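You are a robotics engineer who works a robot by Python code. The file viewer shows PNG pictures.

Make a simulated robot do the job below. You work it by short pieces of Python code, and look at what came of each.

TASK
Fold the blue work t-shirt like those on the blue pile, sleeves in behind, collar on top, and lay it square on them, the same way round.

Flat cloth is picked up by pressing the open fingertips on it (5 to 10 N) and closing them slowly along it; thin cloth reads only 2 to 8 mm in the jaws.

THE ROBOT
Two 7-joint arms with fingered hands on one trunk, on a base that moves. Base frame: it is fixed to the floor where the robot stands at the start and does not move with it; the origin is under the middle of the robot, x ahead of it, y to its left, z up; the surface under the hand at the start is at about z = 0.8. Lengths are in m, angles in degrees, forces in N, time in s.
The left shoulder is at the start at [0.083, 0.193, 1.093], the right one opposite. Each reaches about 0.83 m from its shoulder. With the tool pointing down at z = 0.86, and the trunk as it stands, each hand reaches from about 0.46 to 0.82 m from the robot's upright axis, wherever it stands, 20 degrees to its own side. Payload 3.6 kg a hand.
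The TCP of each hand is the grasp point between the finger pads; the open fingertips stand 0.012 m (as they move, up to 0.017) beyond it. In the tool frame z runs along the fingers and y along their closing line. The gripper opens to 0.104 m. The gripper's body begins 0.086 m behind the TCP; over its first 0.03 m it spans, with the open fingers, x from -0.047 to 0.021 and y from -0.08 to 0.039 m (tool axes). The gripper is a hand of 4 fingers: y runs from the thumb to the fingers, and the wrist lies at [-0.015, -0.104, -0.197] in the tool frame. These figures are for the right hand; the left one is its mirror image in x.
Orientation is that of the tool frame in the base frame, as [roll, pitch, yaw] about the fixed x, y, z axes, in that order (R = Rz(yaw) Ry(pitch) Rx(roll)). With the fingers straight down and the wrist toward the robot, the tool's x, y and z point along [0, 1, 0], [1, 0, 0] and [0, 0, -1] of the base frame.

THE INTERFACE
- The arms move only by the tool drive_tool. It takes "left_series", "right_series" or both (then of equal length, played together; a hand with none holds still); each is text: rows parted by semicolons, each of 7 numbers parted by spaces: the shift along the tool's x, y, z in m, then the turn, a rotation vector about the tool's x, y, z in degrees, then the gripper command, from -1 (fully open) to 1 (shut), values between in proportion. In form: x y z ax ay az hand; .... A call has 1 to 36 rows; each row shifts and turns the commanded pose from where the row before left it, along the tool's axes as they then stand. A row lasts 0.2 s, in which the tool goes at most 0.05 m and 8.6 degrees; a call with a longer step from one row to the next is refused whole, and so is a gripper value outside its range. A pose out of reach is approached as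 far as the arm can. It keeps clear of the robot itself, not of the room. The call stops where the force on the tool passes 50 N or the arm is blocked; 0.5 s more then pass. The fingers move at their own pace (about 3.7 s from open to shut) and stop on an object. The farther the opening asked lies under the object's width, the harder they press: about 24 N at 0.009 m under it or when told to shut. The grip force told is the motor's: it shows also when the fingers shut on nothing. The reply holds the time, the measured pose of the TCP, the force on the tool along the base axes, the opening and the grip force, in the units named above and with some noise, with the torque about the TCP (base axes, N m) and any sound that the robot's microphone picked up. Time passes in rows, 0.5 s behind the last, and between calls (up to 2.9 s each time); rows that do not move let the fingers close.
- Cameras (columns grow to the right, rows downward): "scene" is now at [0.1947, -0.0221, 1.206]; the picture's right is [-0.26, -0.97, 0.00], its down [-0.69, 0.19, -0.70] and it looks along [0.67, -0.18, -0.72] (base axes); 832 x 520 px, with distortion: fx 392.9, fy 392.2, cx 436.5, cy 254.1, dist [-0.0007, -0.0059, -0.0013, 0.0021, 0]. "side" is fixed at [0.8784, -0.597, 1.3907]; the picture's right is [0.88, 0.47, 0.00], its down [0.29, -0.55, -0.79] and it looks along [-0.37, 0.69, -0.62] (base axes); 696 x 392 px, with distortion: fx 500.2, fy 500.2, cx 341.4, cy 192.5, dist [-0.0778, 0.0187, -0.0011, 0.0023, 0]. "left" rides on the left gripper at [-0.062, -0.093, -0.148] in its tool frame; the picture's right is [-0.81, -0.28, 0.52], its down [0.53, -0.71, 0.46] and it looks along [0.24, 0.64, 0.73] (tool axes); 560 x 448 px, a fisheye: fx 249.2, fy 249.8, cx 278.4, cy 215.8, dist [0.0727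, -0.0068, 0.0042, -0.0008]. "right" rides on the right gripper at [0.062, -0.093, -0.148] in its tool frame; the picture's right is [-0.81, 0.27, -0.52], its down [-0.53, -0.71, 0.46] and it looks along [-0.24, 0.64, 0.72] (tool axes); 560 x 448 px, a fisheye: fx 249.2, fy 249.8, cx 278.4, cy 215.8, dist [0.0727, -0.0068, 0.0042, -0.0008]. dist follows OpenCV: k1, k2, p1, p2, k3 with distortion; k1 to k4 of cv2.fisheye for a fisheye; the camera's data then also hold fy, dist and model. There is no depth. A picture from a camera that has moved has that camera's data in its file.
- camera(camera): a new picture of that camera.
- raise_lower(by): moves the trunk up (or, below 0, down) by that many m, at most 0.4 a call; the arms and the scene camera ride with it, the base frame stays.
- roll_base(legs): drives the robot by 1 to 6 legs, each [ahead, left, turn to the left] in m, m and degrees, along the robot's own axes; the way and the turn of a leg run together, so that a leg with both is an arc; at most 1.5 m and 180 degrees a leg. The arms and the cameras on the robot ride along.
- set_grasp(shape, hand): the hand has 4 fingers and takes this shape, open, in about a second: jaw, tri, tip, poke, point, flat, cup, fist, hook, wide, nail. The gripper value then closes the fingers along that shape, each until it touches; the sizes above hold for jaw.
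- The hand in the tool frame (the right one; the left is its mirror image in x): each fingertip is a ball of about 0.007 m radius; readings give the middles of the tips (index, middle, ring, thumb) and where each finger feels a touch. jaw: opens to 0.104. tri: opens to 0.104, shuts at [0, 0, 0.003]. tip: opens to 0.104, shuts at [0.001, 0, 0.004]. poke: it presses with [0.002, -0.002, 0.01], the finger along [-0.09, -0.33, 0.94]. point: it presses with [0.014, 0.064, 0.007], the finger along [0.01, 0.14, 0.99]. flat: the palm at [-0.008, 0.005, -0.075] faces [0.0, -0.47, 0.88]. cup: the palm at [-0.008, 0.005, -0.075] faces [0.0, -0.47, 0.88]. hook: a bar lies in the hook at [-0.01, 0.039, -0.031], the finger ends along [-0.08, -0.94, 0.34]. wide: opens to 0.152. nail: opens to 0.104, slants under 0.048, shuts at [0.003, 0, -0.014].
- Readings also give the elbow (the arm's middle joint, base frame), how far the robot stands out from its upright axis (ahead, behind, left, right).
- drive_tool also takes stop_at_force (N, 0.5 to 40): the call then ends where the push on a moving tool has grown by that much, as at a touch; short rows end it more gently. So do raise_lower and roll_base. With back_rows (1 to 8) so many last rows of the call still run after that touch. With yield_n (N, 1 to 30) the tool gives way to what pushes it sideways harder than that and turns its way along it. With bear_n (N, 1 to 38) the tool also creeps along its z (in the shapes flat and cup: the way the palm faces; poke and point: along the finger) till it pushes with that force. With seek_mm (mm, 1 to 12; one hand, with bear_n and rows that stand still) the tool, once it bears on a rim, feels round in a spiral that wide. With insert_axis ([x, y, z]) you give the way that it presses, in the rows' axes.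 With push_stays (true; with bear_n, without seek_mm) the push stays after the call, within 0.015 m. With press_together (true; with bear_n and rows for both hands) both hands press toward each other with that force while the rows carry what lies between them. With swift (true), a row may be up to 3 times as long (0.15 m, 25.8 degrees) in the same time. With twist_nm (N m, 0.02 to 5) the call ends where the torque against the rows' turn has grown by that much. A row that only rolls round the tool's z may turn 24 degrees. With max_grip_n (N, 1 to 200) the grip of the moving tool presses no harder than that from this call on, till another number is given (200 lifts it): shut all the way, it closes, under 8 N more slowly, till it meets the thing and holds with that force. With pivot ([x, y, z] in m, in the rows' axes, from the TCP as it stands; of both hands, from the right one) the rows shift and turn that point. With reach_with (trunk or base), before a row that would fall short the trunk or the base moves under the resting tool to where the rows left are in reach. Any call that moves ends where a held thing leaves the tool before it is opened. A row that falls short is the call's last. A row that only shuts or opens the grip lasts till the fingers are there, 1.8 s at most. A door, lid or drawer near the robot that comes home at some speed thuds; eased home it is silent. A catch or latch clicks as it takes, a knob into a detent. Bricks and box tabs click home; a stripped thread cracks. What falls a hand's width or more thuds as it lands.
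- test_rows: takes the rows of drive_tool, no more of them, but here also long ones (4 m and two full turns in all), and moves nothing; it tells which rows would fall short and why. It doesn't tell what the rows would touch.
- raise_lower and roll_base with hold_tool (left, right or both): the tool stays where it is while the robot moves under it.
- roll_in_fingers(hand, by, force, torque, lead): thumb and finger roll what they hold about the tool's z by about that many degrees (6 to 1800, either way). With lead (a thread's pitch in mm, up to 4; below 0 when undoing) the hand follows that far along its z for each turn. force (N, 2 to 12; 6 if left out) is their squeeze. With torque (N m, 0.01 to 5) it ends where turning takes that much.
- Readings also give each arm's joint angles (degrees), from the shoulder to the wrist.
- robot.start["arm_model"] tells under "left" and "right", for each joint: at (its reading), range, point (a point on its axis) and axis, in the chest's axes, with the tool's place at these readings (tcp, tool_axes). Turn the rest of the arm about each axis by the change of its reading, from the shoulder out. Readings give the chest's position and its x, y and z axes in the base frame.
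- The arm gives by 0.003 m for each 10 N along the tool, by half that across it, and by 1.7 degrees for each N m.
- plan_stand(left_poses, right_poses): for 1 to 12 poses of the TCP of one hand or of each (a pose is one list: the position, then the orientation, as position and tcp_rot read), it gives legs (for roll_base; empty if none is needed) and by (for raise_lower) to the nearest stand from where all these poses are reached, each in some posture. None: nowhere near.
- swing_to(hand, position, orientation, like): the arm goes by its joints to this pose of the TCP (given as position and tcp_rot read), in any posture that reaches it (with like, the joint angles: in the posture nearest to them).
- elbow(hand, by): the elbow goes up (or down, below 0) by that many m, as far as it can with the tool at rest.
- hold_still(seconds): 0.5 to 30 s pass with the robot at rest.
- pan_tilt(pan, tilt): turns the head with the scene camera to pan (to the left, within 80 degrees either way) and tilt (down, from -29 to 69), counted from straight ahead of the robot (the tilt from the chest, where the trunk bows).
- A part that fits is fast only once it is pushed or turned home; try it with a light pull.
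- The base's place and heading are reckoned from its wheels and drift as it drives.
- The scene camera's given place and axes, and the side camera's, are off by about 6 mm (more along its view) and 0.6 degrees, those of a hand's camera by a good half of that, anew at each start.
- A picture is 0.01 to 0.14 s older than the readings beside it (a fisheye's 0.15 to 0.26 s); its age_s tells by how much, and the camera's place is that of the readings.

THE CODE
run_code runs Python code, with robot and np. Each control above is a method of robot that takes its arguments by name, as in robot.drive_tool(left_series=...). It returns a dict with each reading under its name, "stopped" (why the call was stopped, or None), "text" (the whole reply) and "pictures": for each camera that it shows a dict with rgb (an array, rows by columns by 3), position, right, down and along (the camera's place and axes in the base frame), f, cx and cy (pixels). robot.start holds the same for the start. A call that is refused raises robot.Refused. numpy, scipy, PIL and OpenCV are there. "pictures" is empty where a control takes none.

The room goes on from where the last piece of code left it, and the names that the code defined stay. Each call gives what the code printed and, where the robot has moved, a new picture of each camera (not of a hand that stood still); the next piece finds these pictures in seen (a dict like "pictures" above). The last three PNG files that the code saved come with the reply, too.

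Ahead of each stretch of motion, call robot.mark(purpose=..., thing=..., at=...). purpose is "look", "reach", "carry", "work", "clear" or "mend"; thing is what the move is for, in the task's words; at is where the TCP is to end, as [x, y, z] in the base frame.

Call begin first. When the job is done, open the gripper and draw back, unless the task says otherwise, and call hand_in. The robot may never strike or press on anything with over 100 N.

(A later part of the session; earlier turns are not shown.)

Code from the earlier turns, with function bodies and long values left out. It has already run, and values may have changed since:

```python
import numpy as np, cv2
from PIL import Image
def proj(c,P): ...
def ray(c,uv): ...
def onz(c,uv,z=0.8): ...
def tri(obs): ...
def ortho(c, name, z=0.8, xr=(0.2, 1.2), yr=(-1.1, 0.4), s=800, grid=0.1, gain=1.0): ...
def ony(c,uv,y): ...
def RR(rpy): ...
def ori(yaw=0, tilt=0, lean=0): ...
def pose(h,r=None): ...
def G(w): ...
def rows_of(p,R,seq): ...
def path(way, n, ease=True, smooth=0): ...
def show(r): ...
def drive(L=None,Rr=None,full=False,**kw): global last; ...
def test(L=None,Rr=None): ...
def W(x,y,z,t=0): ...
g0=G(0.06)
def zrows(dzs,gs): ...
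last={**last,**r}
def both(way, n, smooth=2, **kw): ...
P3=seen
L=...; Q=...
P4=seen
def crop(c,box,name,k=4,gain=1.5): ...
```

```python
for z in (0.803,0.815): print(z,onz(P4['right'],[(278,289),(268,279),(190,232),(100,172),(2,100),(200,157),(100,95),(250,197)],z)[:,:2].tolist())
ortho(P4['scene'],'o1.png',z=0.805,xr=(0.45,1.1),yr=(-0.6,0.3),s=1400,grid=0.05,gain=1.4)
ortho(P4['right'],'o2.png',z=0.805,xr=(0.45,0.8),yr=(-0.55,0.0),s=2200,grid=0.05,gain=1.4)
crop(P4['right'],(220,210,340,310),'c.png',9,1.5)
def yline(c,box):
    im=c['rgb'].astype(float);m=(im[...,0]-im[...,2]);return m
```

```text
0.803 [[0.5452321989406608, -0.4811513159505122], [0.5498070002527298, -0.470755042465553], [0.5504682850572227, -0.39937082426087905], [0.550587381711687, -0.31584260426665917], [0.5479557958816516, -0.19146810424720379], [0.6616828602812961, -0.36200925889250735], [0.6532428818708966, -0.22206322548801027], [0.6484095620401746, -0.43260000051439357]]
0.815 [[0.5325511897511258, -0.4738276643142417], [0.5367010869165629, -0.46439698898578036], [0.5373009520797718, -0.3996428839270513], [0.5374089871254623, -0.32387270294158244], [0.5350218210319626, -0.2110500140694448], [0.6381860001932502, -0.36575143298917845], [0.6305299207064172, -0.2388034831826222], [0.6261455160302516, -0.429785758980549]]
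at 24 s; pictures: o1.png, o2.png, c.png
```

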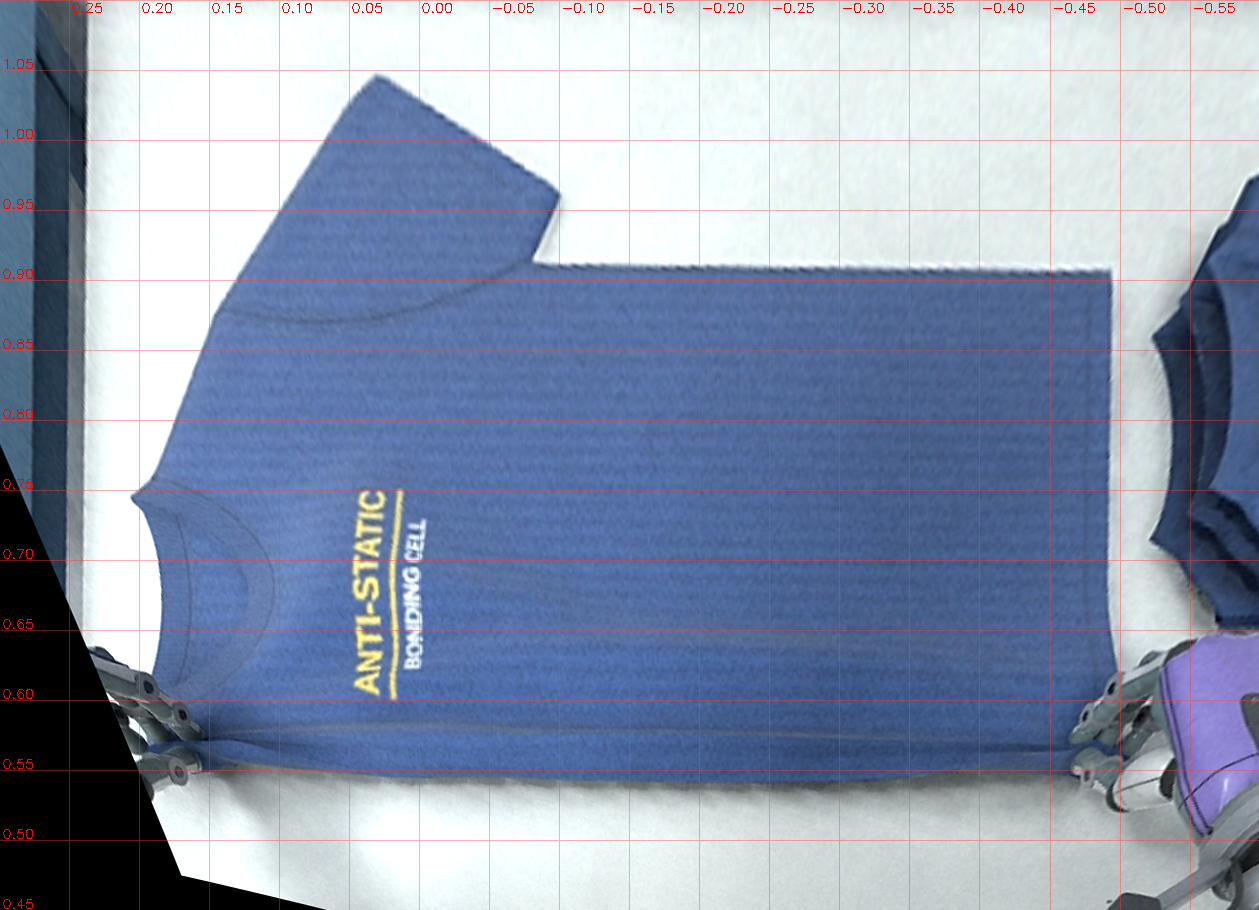

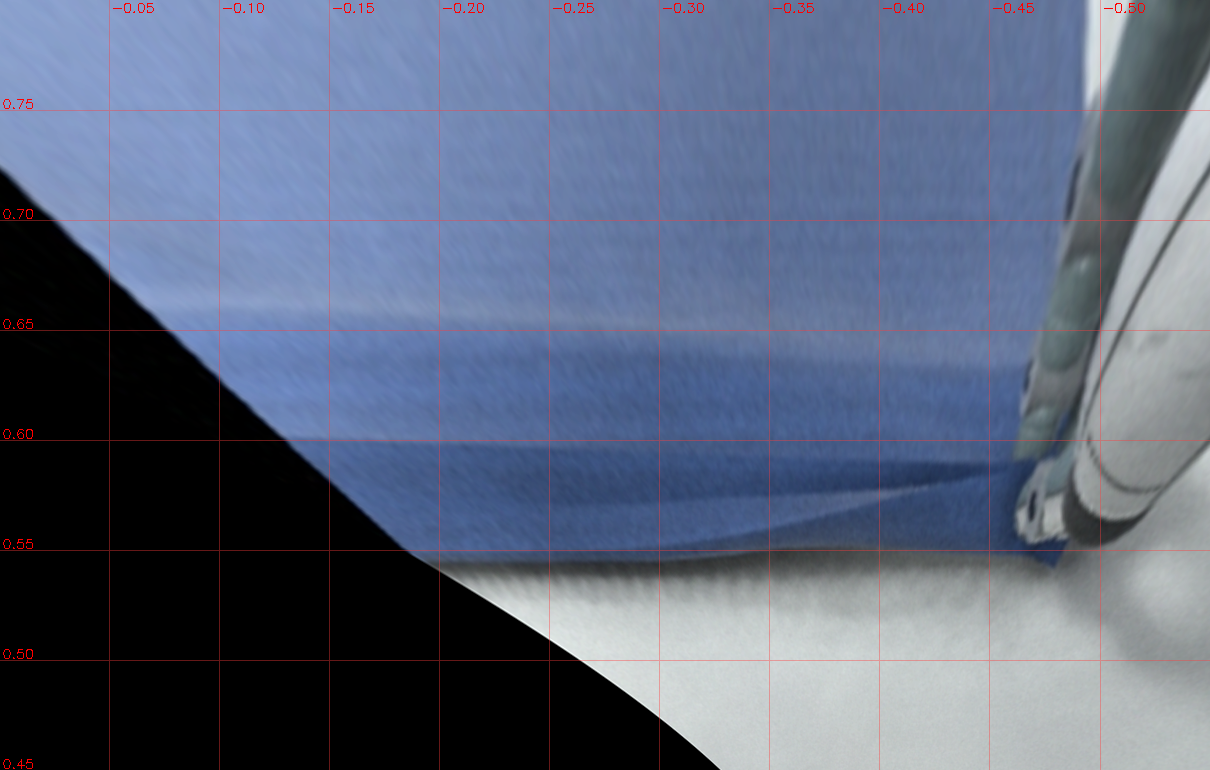

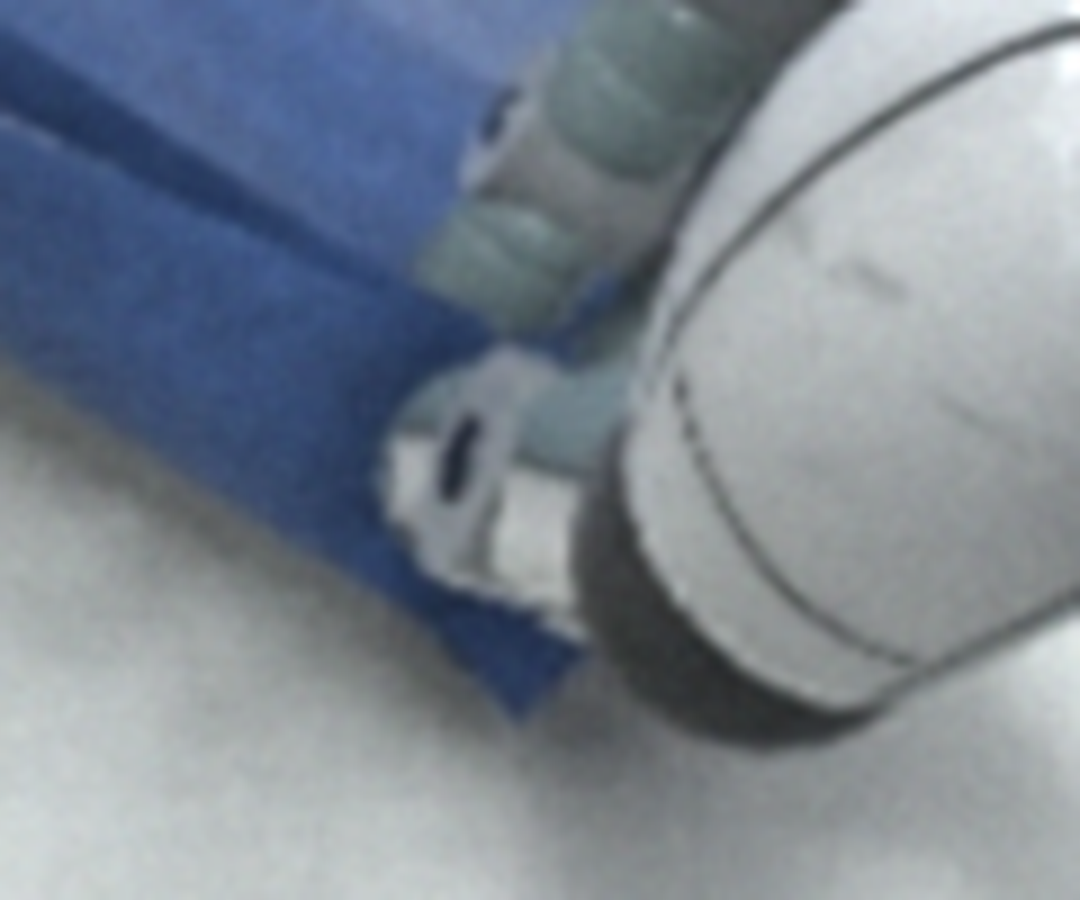

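```python
robot.mark(purpose="clear",thing="blue work t-shirt, let go of the near fold",at=[0.555,0.153,0.88])
pl,Rl=pose('left');pr,Rr_=pose('right')
ga=G(0.04)
def rel(p,R,sgn):
    s=[(p+[0,sgn*0.002*min(i+1,2),0.0005*i],R,ga) for i in range(7)]
    q=s[-1][0]
    return s+path([(q,R,ga),(q+[-0.004,0,0.03],ori(0,17),G(0.05)),(q+[0.03,0,0.075],ori(0,8),g0),([0.70,q[1],0.91],ori(),g0)],14,smooth=2)
r=drive(rel(pl,Rl,-1),rel(pr,Rr_,1))
```

```text
t 26.0 stopped: None base [0.1173, -0.1621, 0.3] chest [0.1842, -0.1603, 1.1033]
left [0.553, 0.1499, 0.8499] [161.8, 0.0, 90.0] F [-0.1, 0.1, 0.4] w 0.045 gf 0.1 elb [0.191, 0.345, 1.108] q [82.8, 98.1, -75.3, 142.4, 12.9, -44.7, 82.7]
right [0.5467, -0.4616, 0.838] [160.5, 0.0, 90.0] F [1.4, 0.2, 0.0] w 0.046 gf 0.0 elb [0.152, -0.65, 1.007] q [-13.5, 69.7, 26.5, 144.0, 18.4, -51.1, 59.6]
at 26 s; pictures: scene, right, left, side
```

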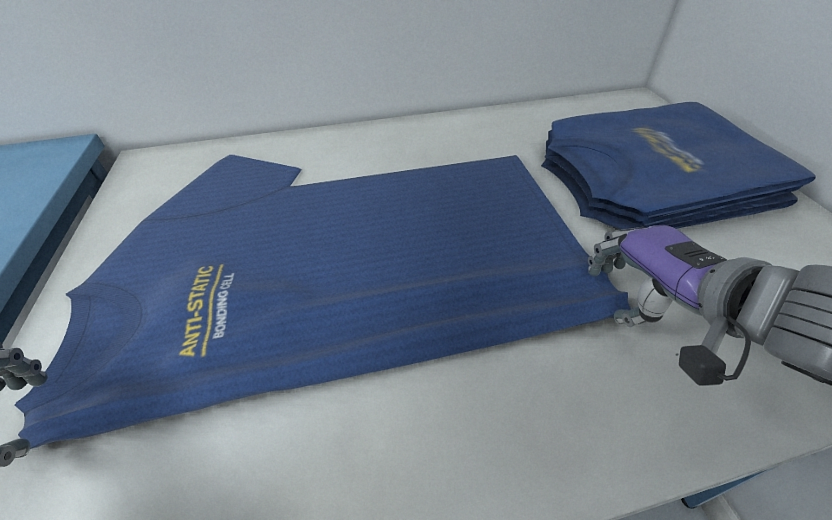

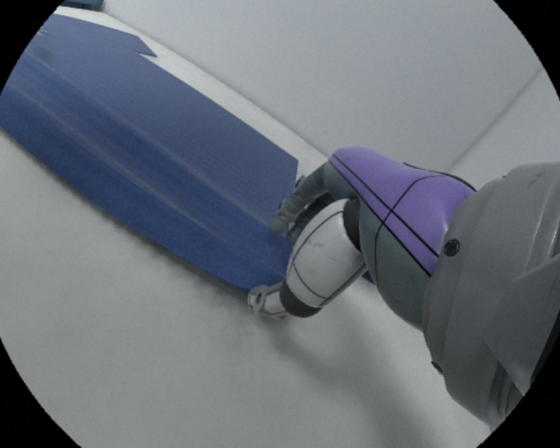

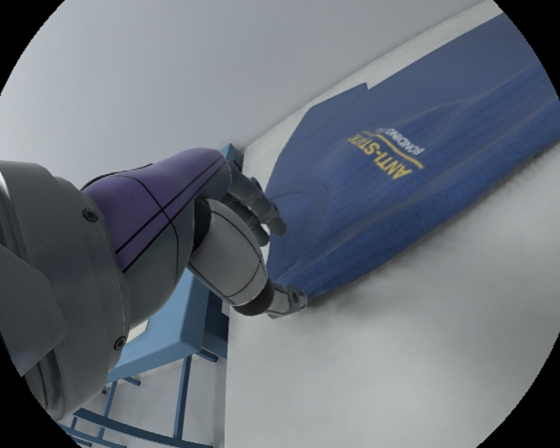

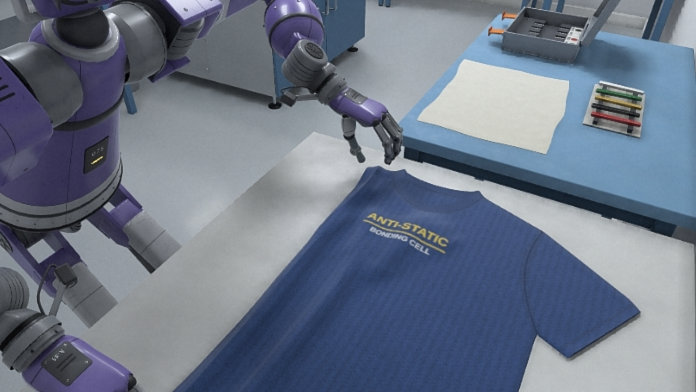

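```python
print(r['text'][-900:])
P5=seen
ortho(P5['scene'],'o1.png',z=0.805,xr=(0.45,1.1),yr=(-0.6,0.3),s=1400,grid=0.05,gain=1.4)
ortho(P5['side'],'o2.png',z=0.805,xr=(0.45,1.1),yr=(-0.6,0.3),s=1400,grid=0.05,gain=1.4)
print(onz(P5['scene'],[(516,155),(290,186),(66,294),(14,404)],0.802))
pl,Rl=pose('left');pr,Rr_=pose('right')
def go2(p,R,tgt):
    return path([(p,R,G(0.046)),([p[0]+0.008,p[1],0.872],ori(0,8),G(0.05)),([0.62,p[1],0.895],ori(),g0),([tgt[0]-0.04,tgt[1],0.88],ori(),g0),([tgt[0],tgt[1],0.83],ori(),g0)],16,smooth=2)
L=go2(pl,Rl,(0.812,0.145));Q=go2(pr,Rr_,(0.806,-0.46))
_=test(L,Q)
```

```text
rce: [1.4, 0.2, 0.0]
right_moment: [-0.02, 0.15, 0.0]
right_grip_width: 0.046
right_grasp_force: 0.0
right_shape: jaw
right_fingertips: [[0.0063, 0.0302, 0.0037], [-0.011, 0.0293, 0.0037], [-0.0275, 0.0311, 0.0013], [-0.0004, -0.0306, 0.0031]]
right_joint angles: [-13.5, 69.7, 26.5, 144.0, 18.4, -51.1, 59.6]
right_elbow: [0.152, -0.65, 1.007]
right hand out of reach, approached as far as the arm can: row 9 (row 9: joint 4 at its end (1 is at the shoulder); short by 0.012 m and 1.0 degrees)
left joints allow a turn about the tool's z of: [30.0, 0.0]
right joints allow a turn about the tool's z of: [0.0, -30.0]
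trunk travel left (down, up): [-0.324, 0.212]
robot x, y, heading: [0.1173, -0.1621, 0.3]
stands out: [0.49, 0.28, 0.57, 0.57]
chest position: [0.1842, -0.1603, 1.1033]
chest axes: [[0.838, 0.0041, -0.5456], [-0.0049, 1.0, 0.0], [0.5456, 0.0027, 0.838]]
head pan, tilt: [-15.2, 45.8]
[[ 0.908 -0.496  0.802]
 [ 0.917 -0.08   0.802]
 [ 0.746  0.208  0.802]
 [ 0.593  0.207  0.802]]
every row is in reach
left fingertips at the last pose, as now bent (base frame): [[0.842, 0.138, 0.825], [0.842, 0.155, 0.825], [0.843, 0.172, 0.829], [0.781, 0.144, 0.826]]
right fingertips at the last pose, as now bent (base frame): [[0.836, -0.453, 0.825], [0.836, -0.47, 0.825], [0.837, -0.487, 0.828], [0.775, -0.459, 0.826]]
at 26 s; pictures: scene, side, o1.png, o2.png
```

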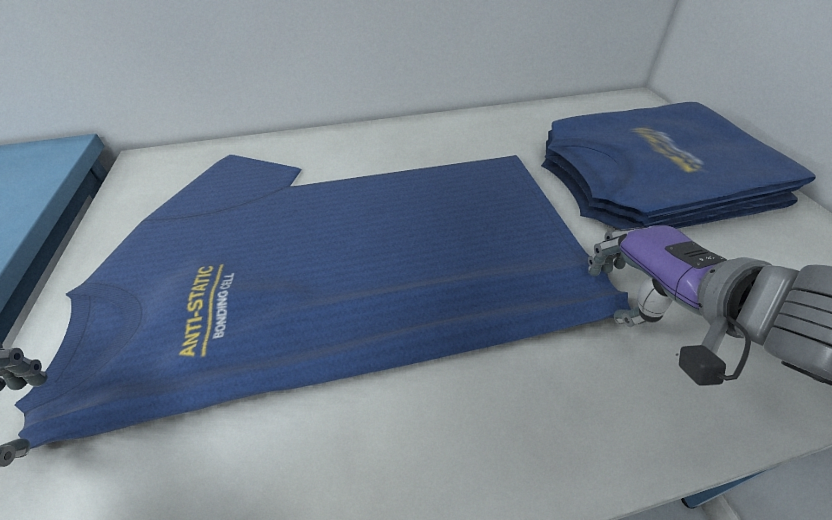

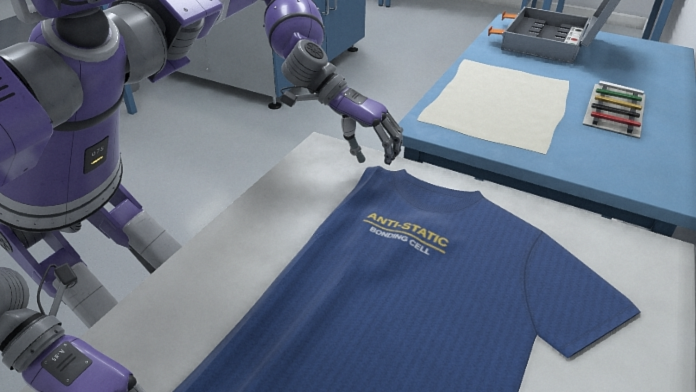

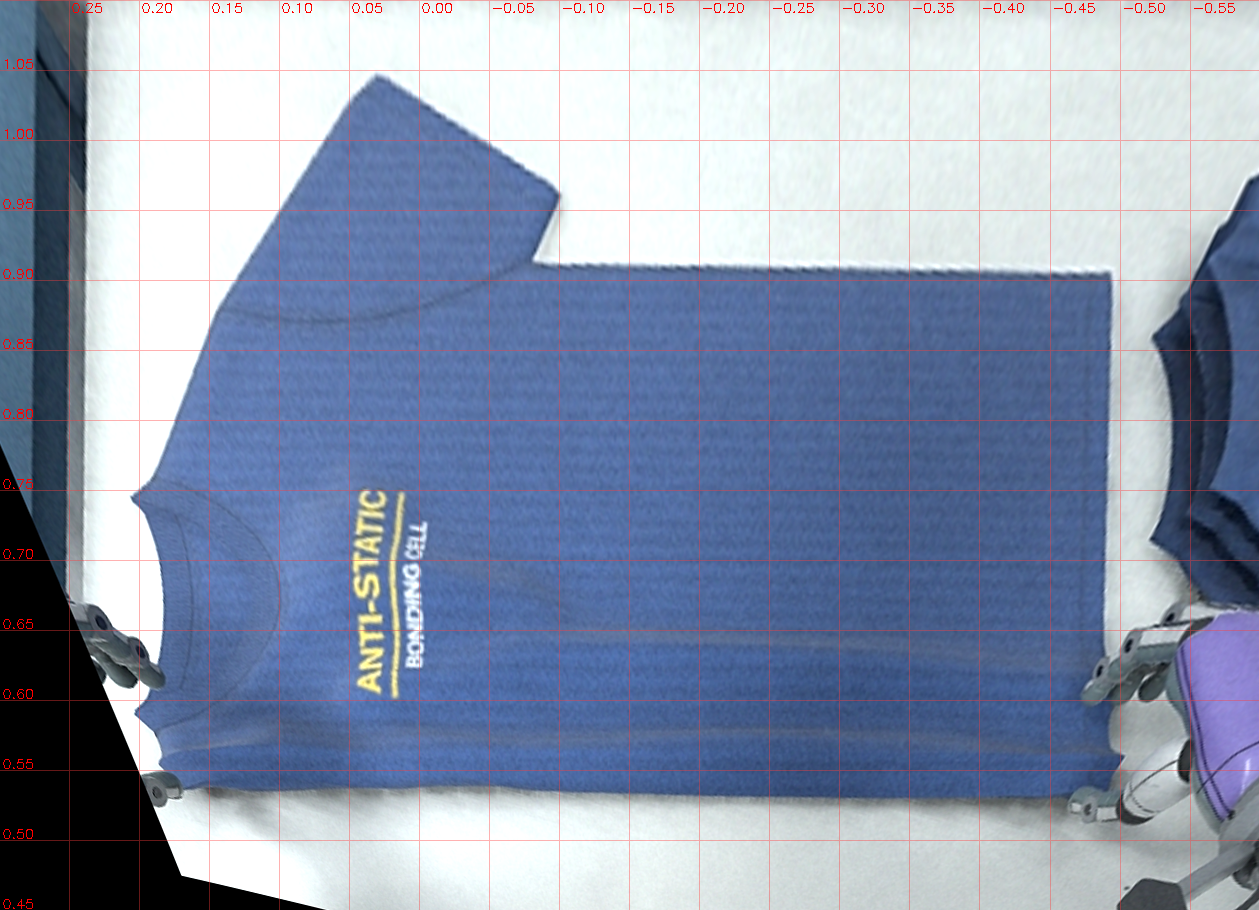

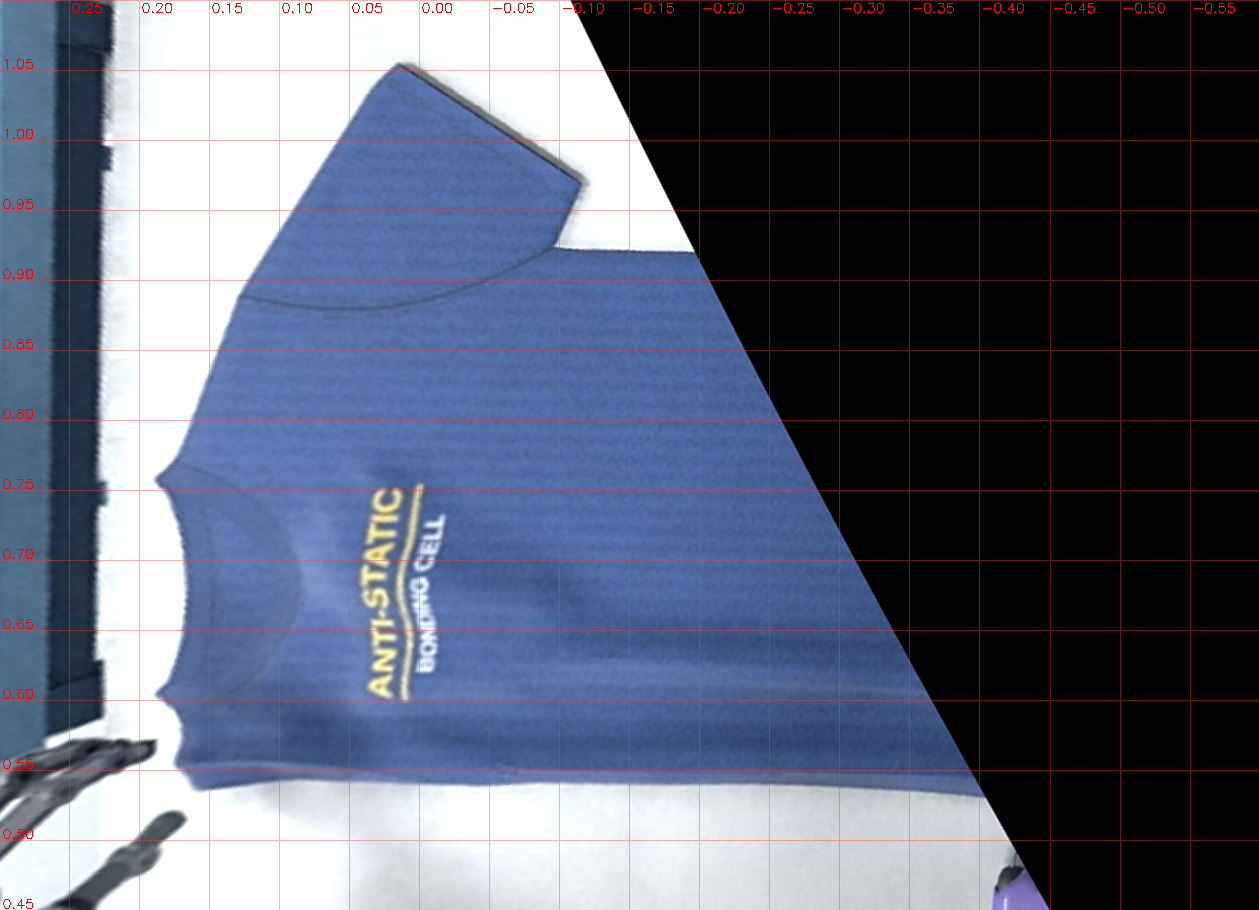

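```python
robot.mark(purpose="reach",thing="blue work t-shirt, far side fold line",at=[0.813,0.13,0.815])
L=go2(pl,Rl,(0.813,0.13));Q=go2(pr,Rr_,(0.804,-0.46))
r=drive(L,Q)
def tips(h,r=None):
    r=r or last;p,R=pose(h,r);return p+R.apply(np.array(r[h+'_fingertips']))
def ortho_tips(c,h,name,z=0.802,half=0.12):
    p,_=pose(h);xr=(p[0]-half,p[0]+half);yr=(p[1]-half,p[1]+half);s=3000
    ortho(c,name,z=z,xr=xr,yr=yr,s=s,grid=0.05,gain=1.4)
    im=np.array(Image.open(name))
    for t in tips(h): cv2.circle(im,(int((yr[1]-t[1])*s),int((xr[1]-t[0])*s)),21,(255,255,0),2)
    Image.fromarray(im).save(name)
ortho_tips(robot.camera(camera='left')['pictures']['left'],'left','a.png')
cs=robot.camera(camera='scene')['pictures']['scene']
ortho_tips(cs,'left','b.png');ortho_tips(cs,'right','c.png')
```

```text
t 29.7 stopped: None base [0.1173, -0.1621, 0.3] chest [0.1843, -0.1602, 1.1038]
left [0.8127, 0.1291, 0.8286] [-179.7, 0.0, 90.0] F [0.0, 0.2, 0.1] w 0.0587 gf 0.0 elb [0.433, 0.229, 1.018] q [102.5, 43.4, -66.2, 69.9, 57.6, -59.8, 26.2]
right [0.804, -0.4587, 0.8287] [-179.9, -0.1, 90.1] F [0.3, -0.3, 0.0] w 0.058 gf 0.0 elb [0.445, -0.544, 1.144] q [-40.2, 138.2, 45.7, 73.2, 88.9, -30.7, 38.8]
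at 30 s; pictures: scene, right, left, side, a.png, b.png, c.png
```

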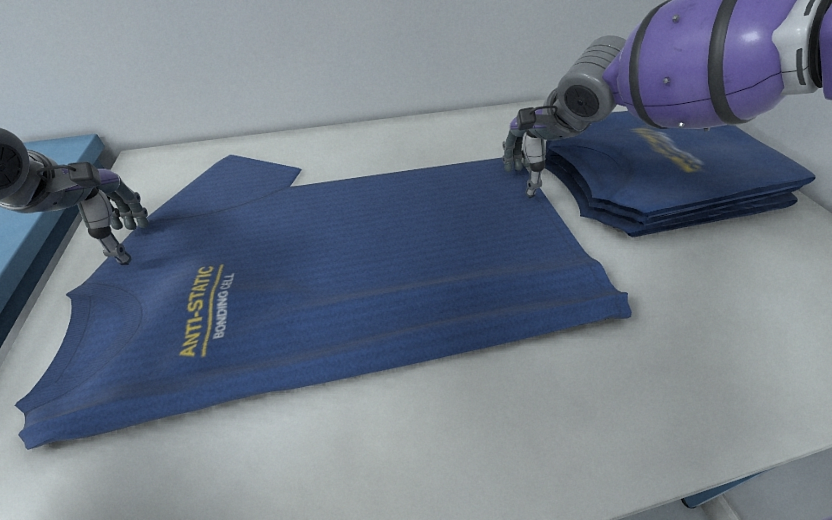

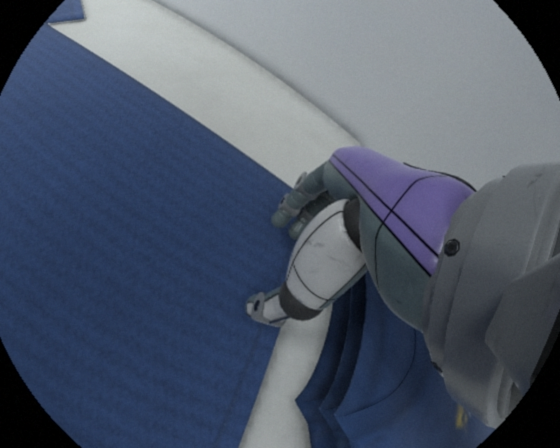

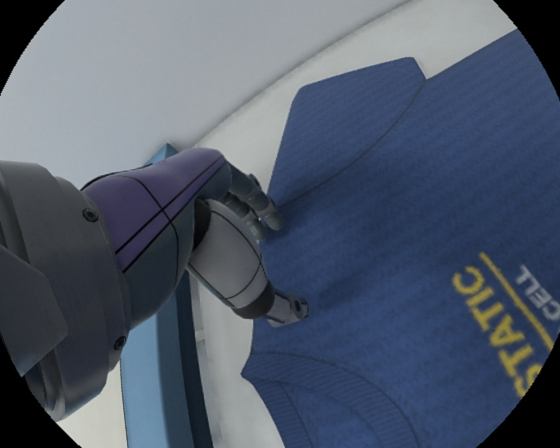

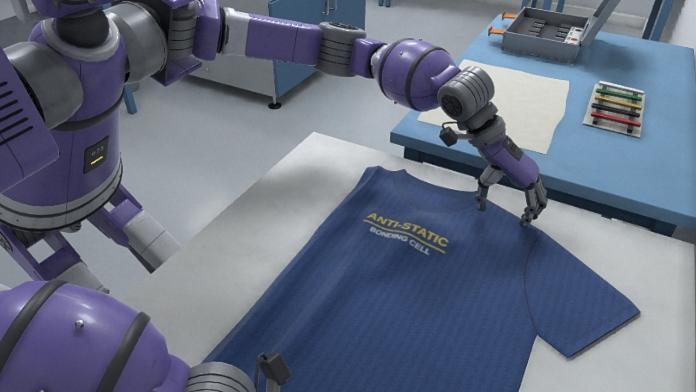

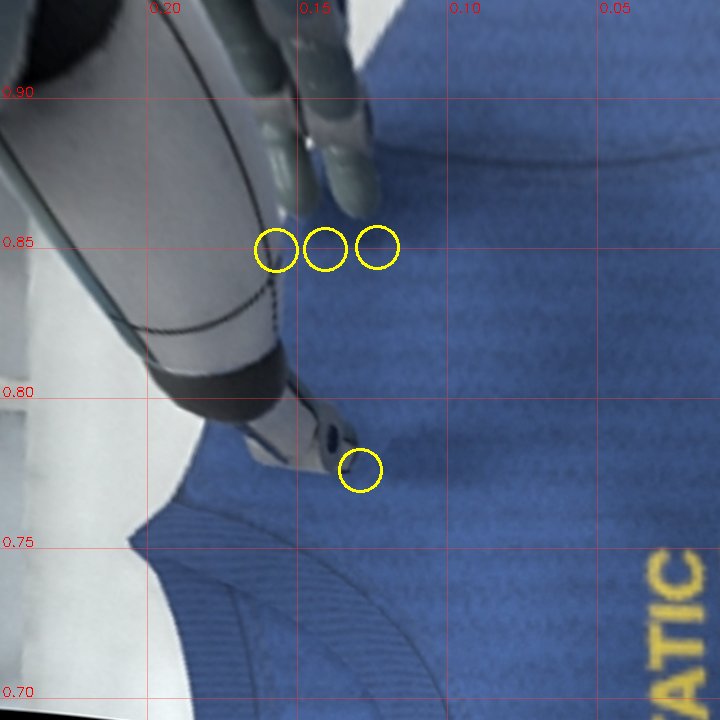

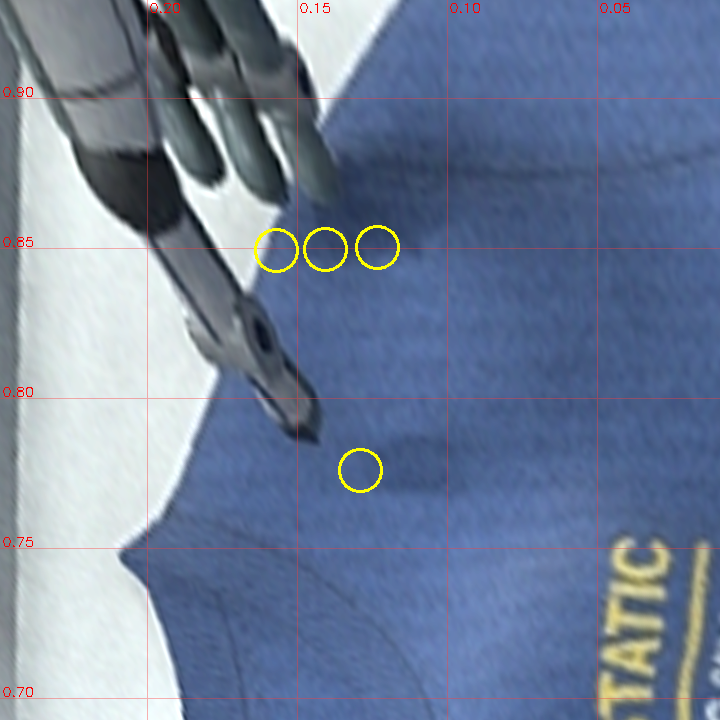

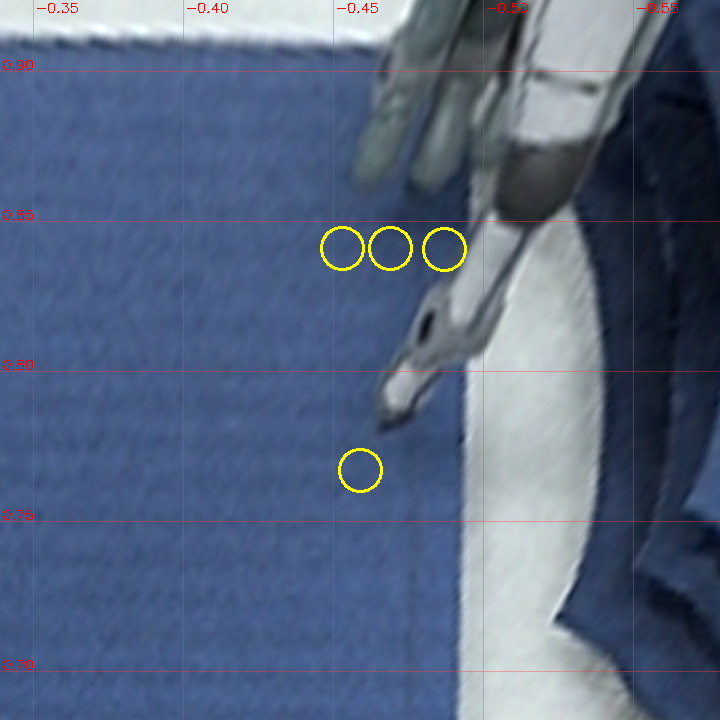

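```python
robot.mark(purpose="reach",thing="blue work t-shirt, pinch the far fold line",at=[0.785,0.129,0.813])
s=zrows([0.006,0.005,0.002,0,0,0],[g0]*6)
r=robot.drive_tool(left_series=s,right_series=s,bear_n=7);last={**last,**r};show(r)
assert r['left_ft_force'][2]>3 and r['right_ft_force'][2]>3
gs=list(np.linspace(g0,1,14)[1:])
s='; '.join('0 %.4f 0 0 0 0 %.3f'%(-0.0024 if i<12 else 0,g) for i,g in enumerate(gs))+'; 0 0 0 0 0 0 1; 0 0 0 0 0 0 1'
r=robot.drive_tool(left_series=s,right_series=s,bear_n=7);last={**last,**r};show(r)
print(r['left_fingertips'],r['right_fingertips'])
```

```text
t 31.0 stopped: None base [0.1173, -0.1621, 0.3] chest [0.1828, -0.1601, 1.1039]
left [0.8135, 0.1292, 0.8131] [179.7, 0.0, 90.0] F [-0.6, 0.3, 8.8] w 0.0593 gf 0.1 elb [0.432, 0.227, 1.01] q [100.7, 42.9, -66.1, 68.9, 56.4, -57.4, 26.4]
right [0.805, -0.459, 0.8135] [179.6, -0.2, 90.0] F [0.0, -0.4, 9.1] w 0.0606 gf 0.0 elb [0.449, -0.541, 1.136] q [-42.3, 139.0, 45.2, 71.9, 87.7, -28.5, 40.1]
t 34.3 stopped: None base [0.1173, -0.1621, 0.3] chest [0.1833, -0.1602, 1.1039]
left [0.7854, 0.1287, 0.8128] [179.6, 0.2, 89.9] F [1.9, -0.2, 7.4] w 0.0118 gf 24.3 elb [0.41, 0.249, 1.008] q [98.0, 48.3, -65.5, 79.0, 54.6, -58.8, 31.5]
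right [0.7772, -0.459, 0.8126] [179.3, -0.2, 90.1] F [1.8, -0.3, 7.7] w 0.0118 gf 24.0 elb [0.432, -0.559, 1.147] q [-38.3, 135.0, 41.9, 81.6, 77.6, -28.1, 50.7]
[[-0.0065, 0.013, 0.0036], [0.0109, 0.0117, 0.0036], [0.0274, 0.0084, 0.0013], [-0.0019, -0.0012, -0.0021]] [[0.0071, 0.0136, 0.0031], [-0.0105, 0.0134, 0.0028], [-0.0284, 0.0089, 0.0001], [0.0018, -0.003, -0.0001]]
at 34 s; pictures: scene, right, left, side
```

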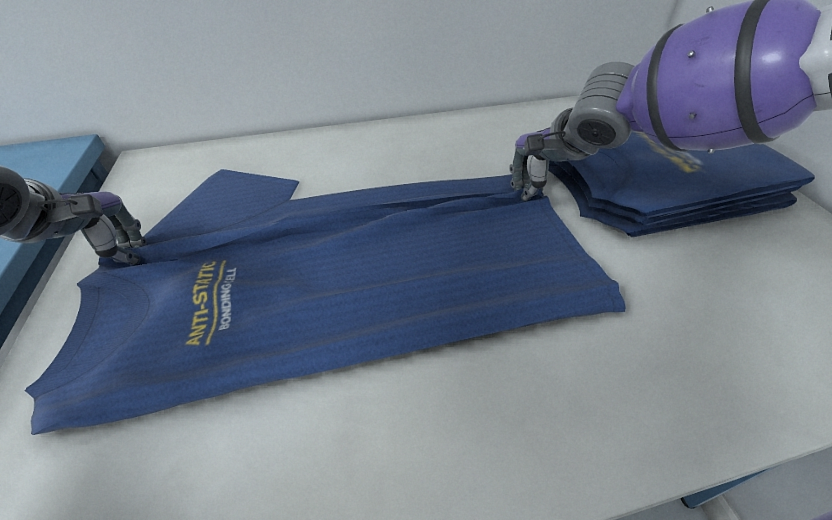

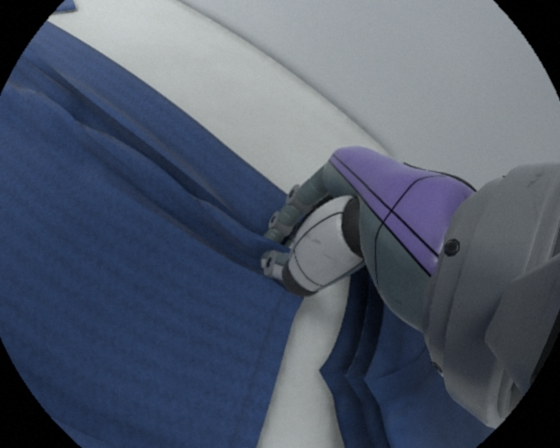

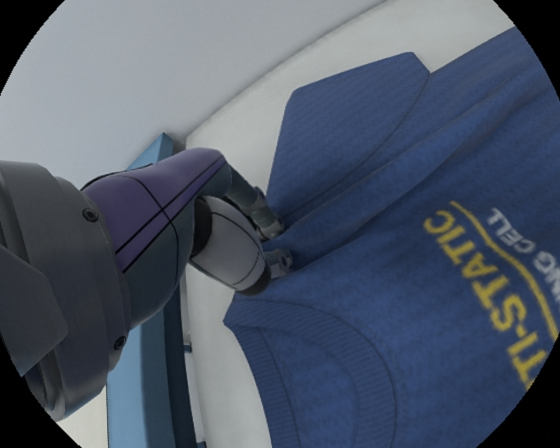

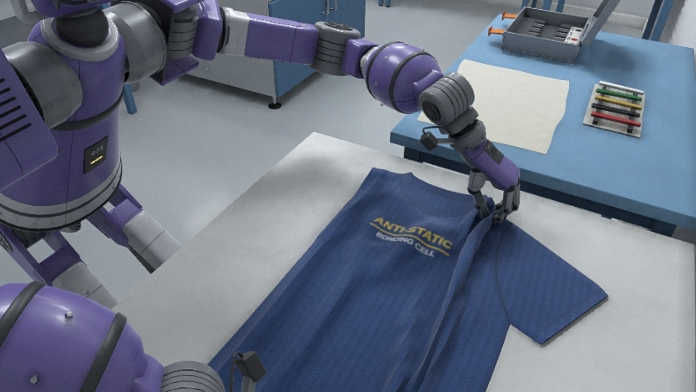

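```python
P6=seen
ortho(P6['scene'],'o1.png',z=0.805,xr=(0.45,1.1),yr=(-0.6,0.3),s=1400,grid=0.05,gain=1.4)
robot.mark(purpose="work",thing="fold the far side and sleeve in behind",at=[0.59,0.134,1.04])
XL,XR,YL,YR=0.004,-0.004,0.1287,-0.459
L,Q=both([(0.768,0.85,0,0.003,1),(0.68,0.95,0,0.005,1),(0.585,1.04,0,0.005,1)],22)
r=drive(L,Q)
```

```text
t 39.2 stopped: None base [0.1173, -0.1621, 0.3] chest [0.1843, -0.1602, 1.1034]
left [0.5898, 0.1332, 1.0364] [-179.4, -0.2, 89.9] F [0.2, -0.9, -0.4] w 0.0065 gf 23.5 elb [0.308, 0.327, 1.094] q [114.3, 73.9, -50.1, 122.4, 78.3, -92.6, 43.7]
right [0.5821, -0.4633, 1.0387] [-179.3, 0.4, 90.0] F [0.3, 1.0, -0.3] w 0.007 gf 24.0 elb [0.256, -0.65, 1.178] q [14.4, 104.6, 40.8, 123.2, 88.5, -73.2, 44.4]
at 39 s; pictures: scene, right, left, side, o1.png
```

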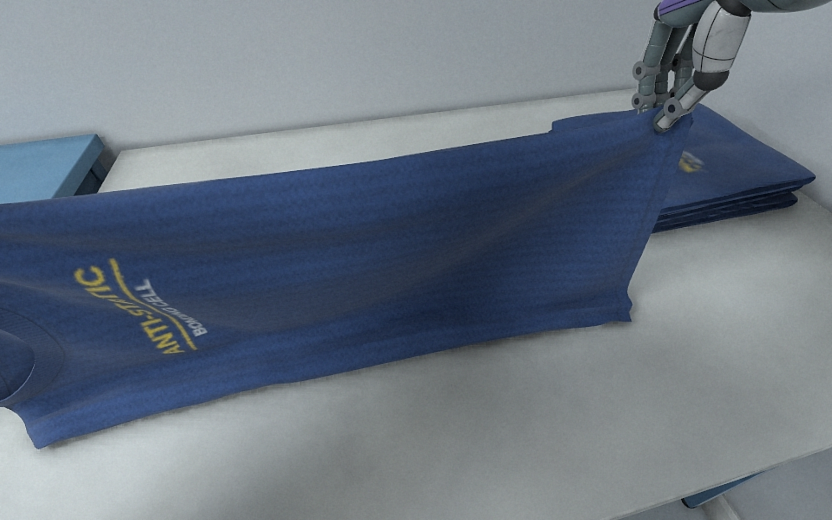

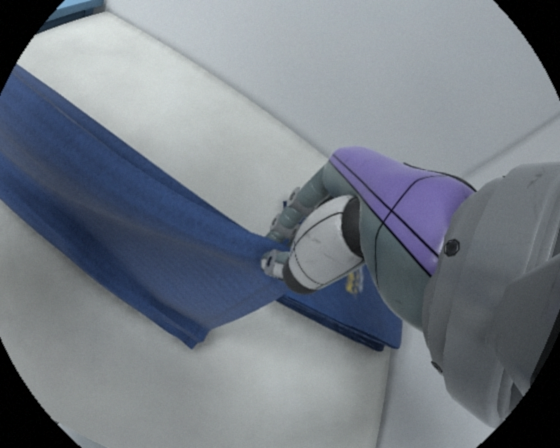

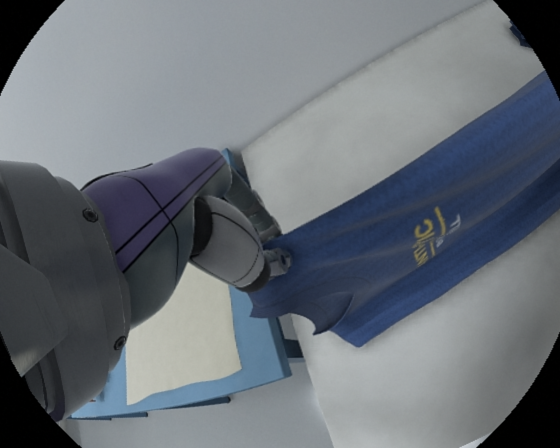

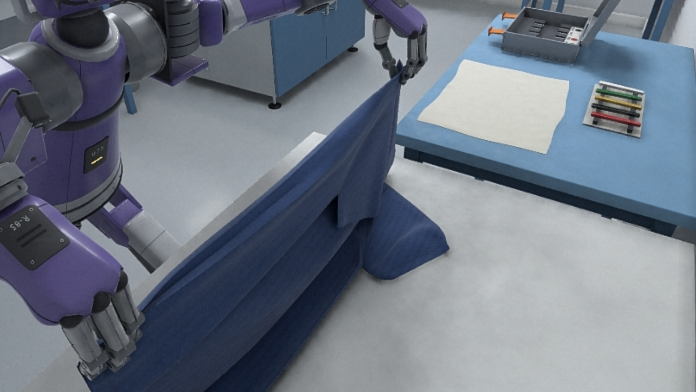

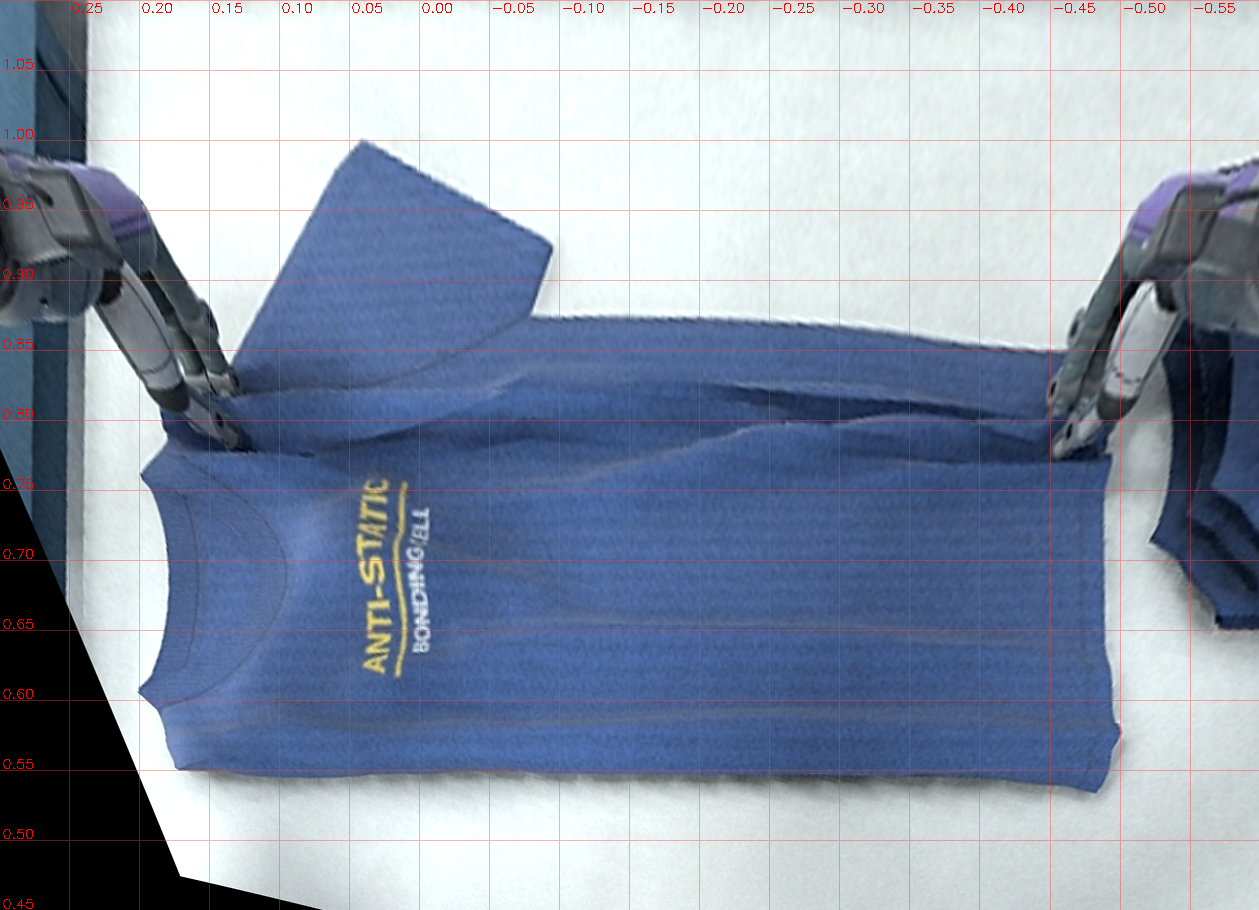

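```python
P7=seen
crop(P7['side'],(200,50,480,392),'a.png',4,2.2)
crop(P7['side'],(310,140,470,310),'b.png',7,2.5)
ortho(P7['side'],'o2.png',z=0.805,xr=(0.45,0.9),yr=(-0.4,0.3),s=1800,grid=0.05,gain=2)
print(onz(P7['side'],[(449,249),(381,279),(436,222),(388,186),(362,266),(270,390)],0.805))
```

```text
[[ 0.758  0.011  0.805]
 [ 0.686 -0.102  0.805]
 [ 0.716  0.065  0.805]
 [ 0.599  0.121  0.805]
 [ 0.647 -0.091  0.805]
 [ 0.639 -0.341  0.805]]
at 39 s; pictures: a.png, b.png, o2.png
```

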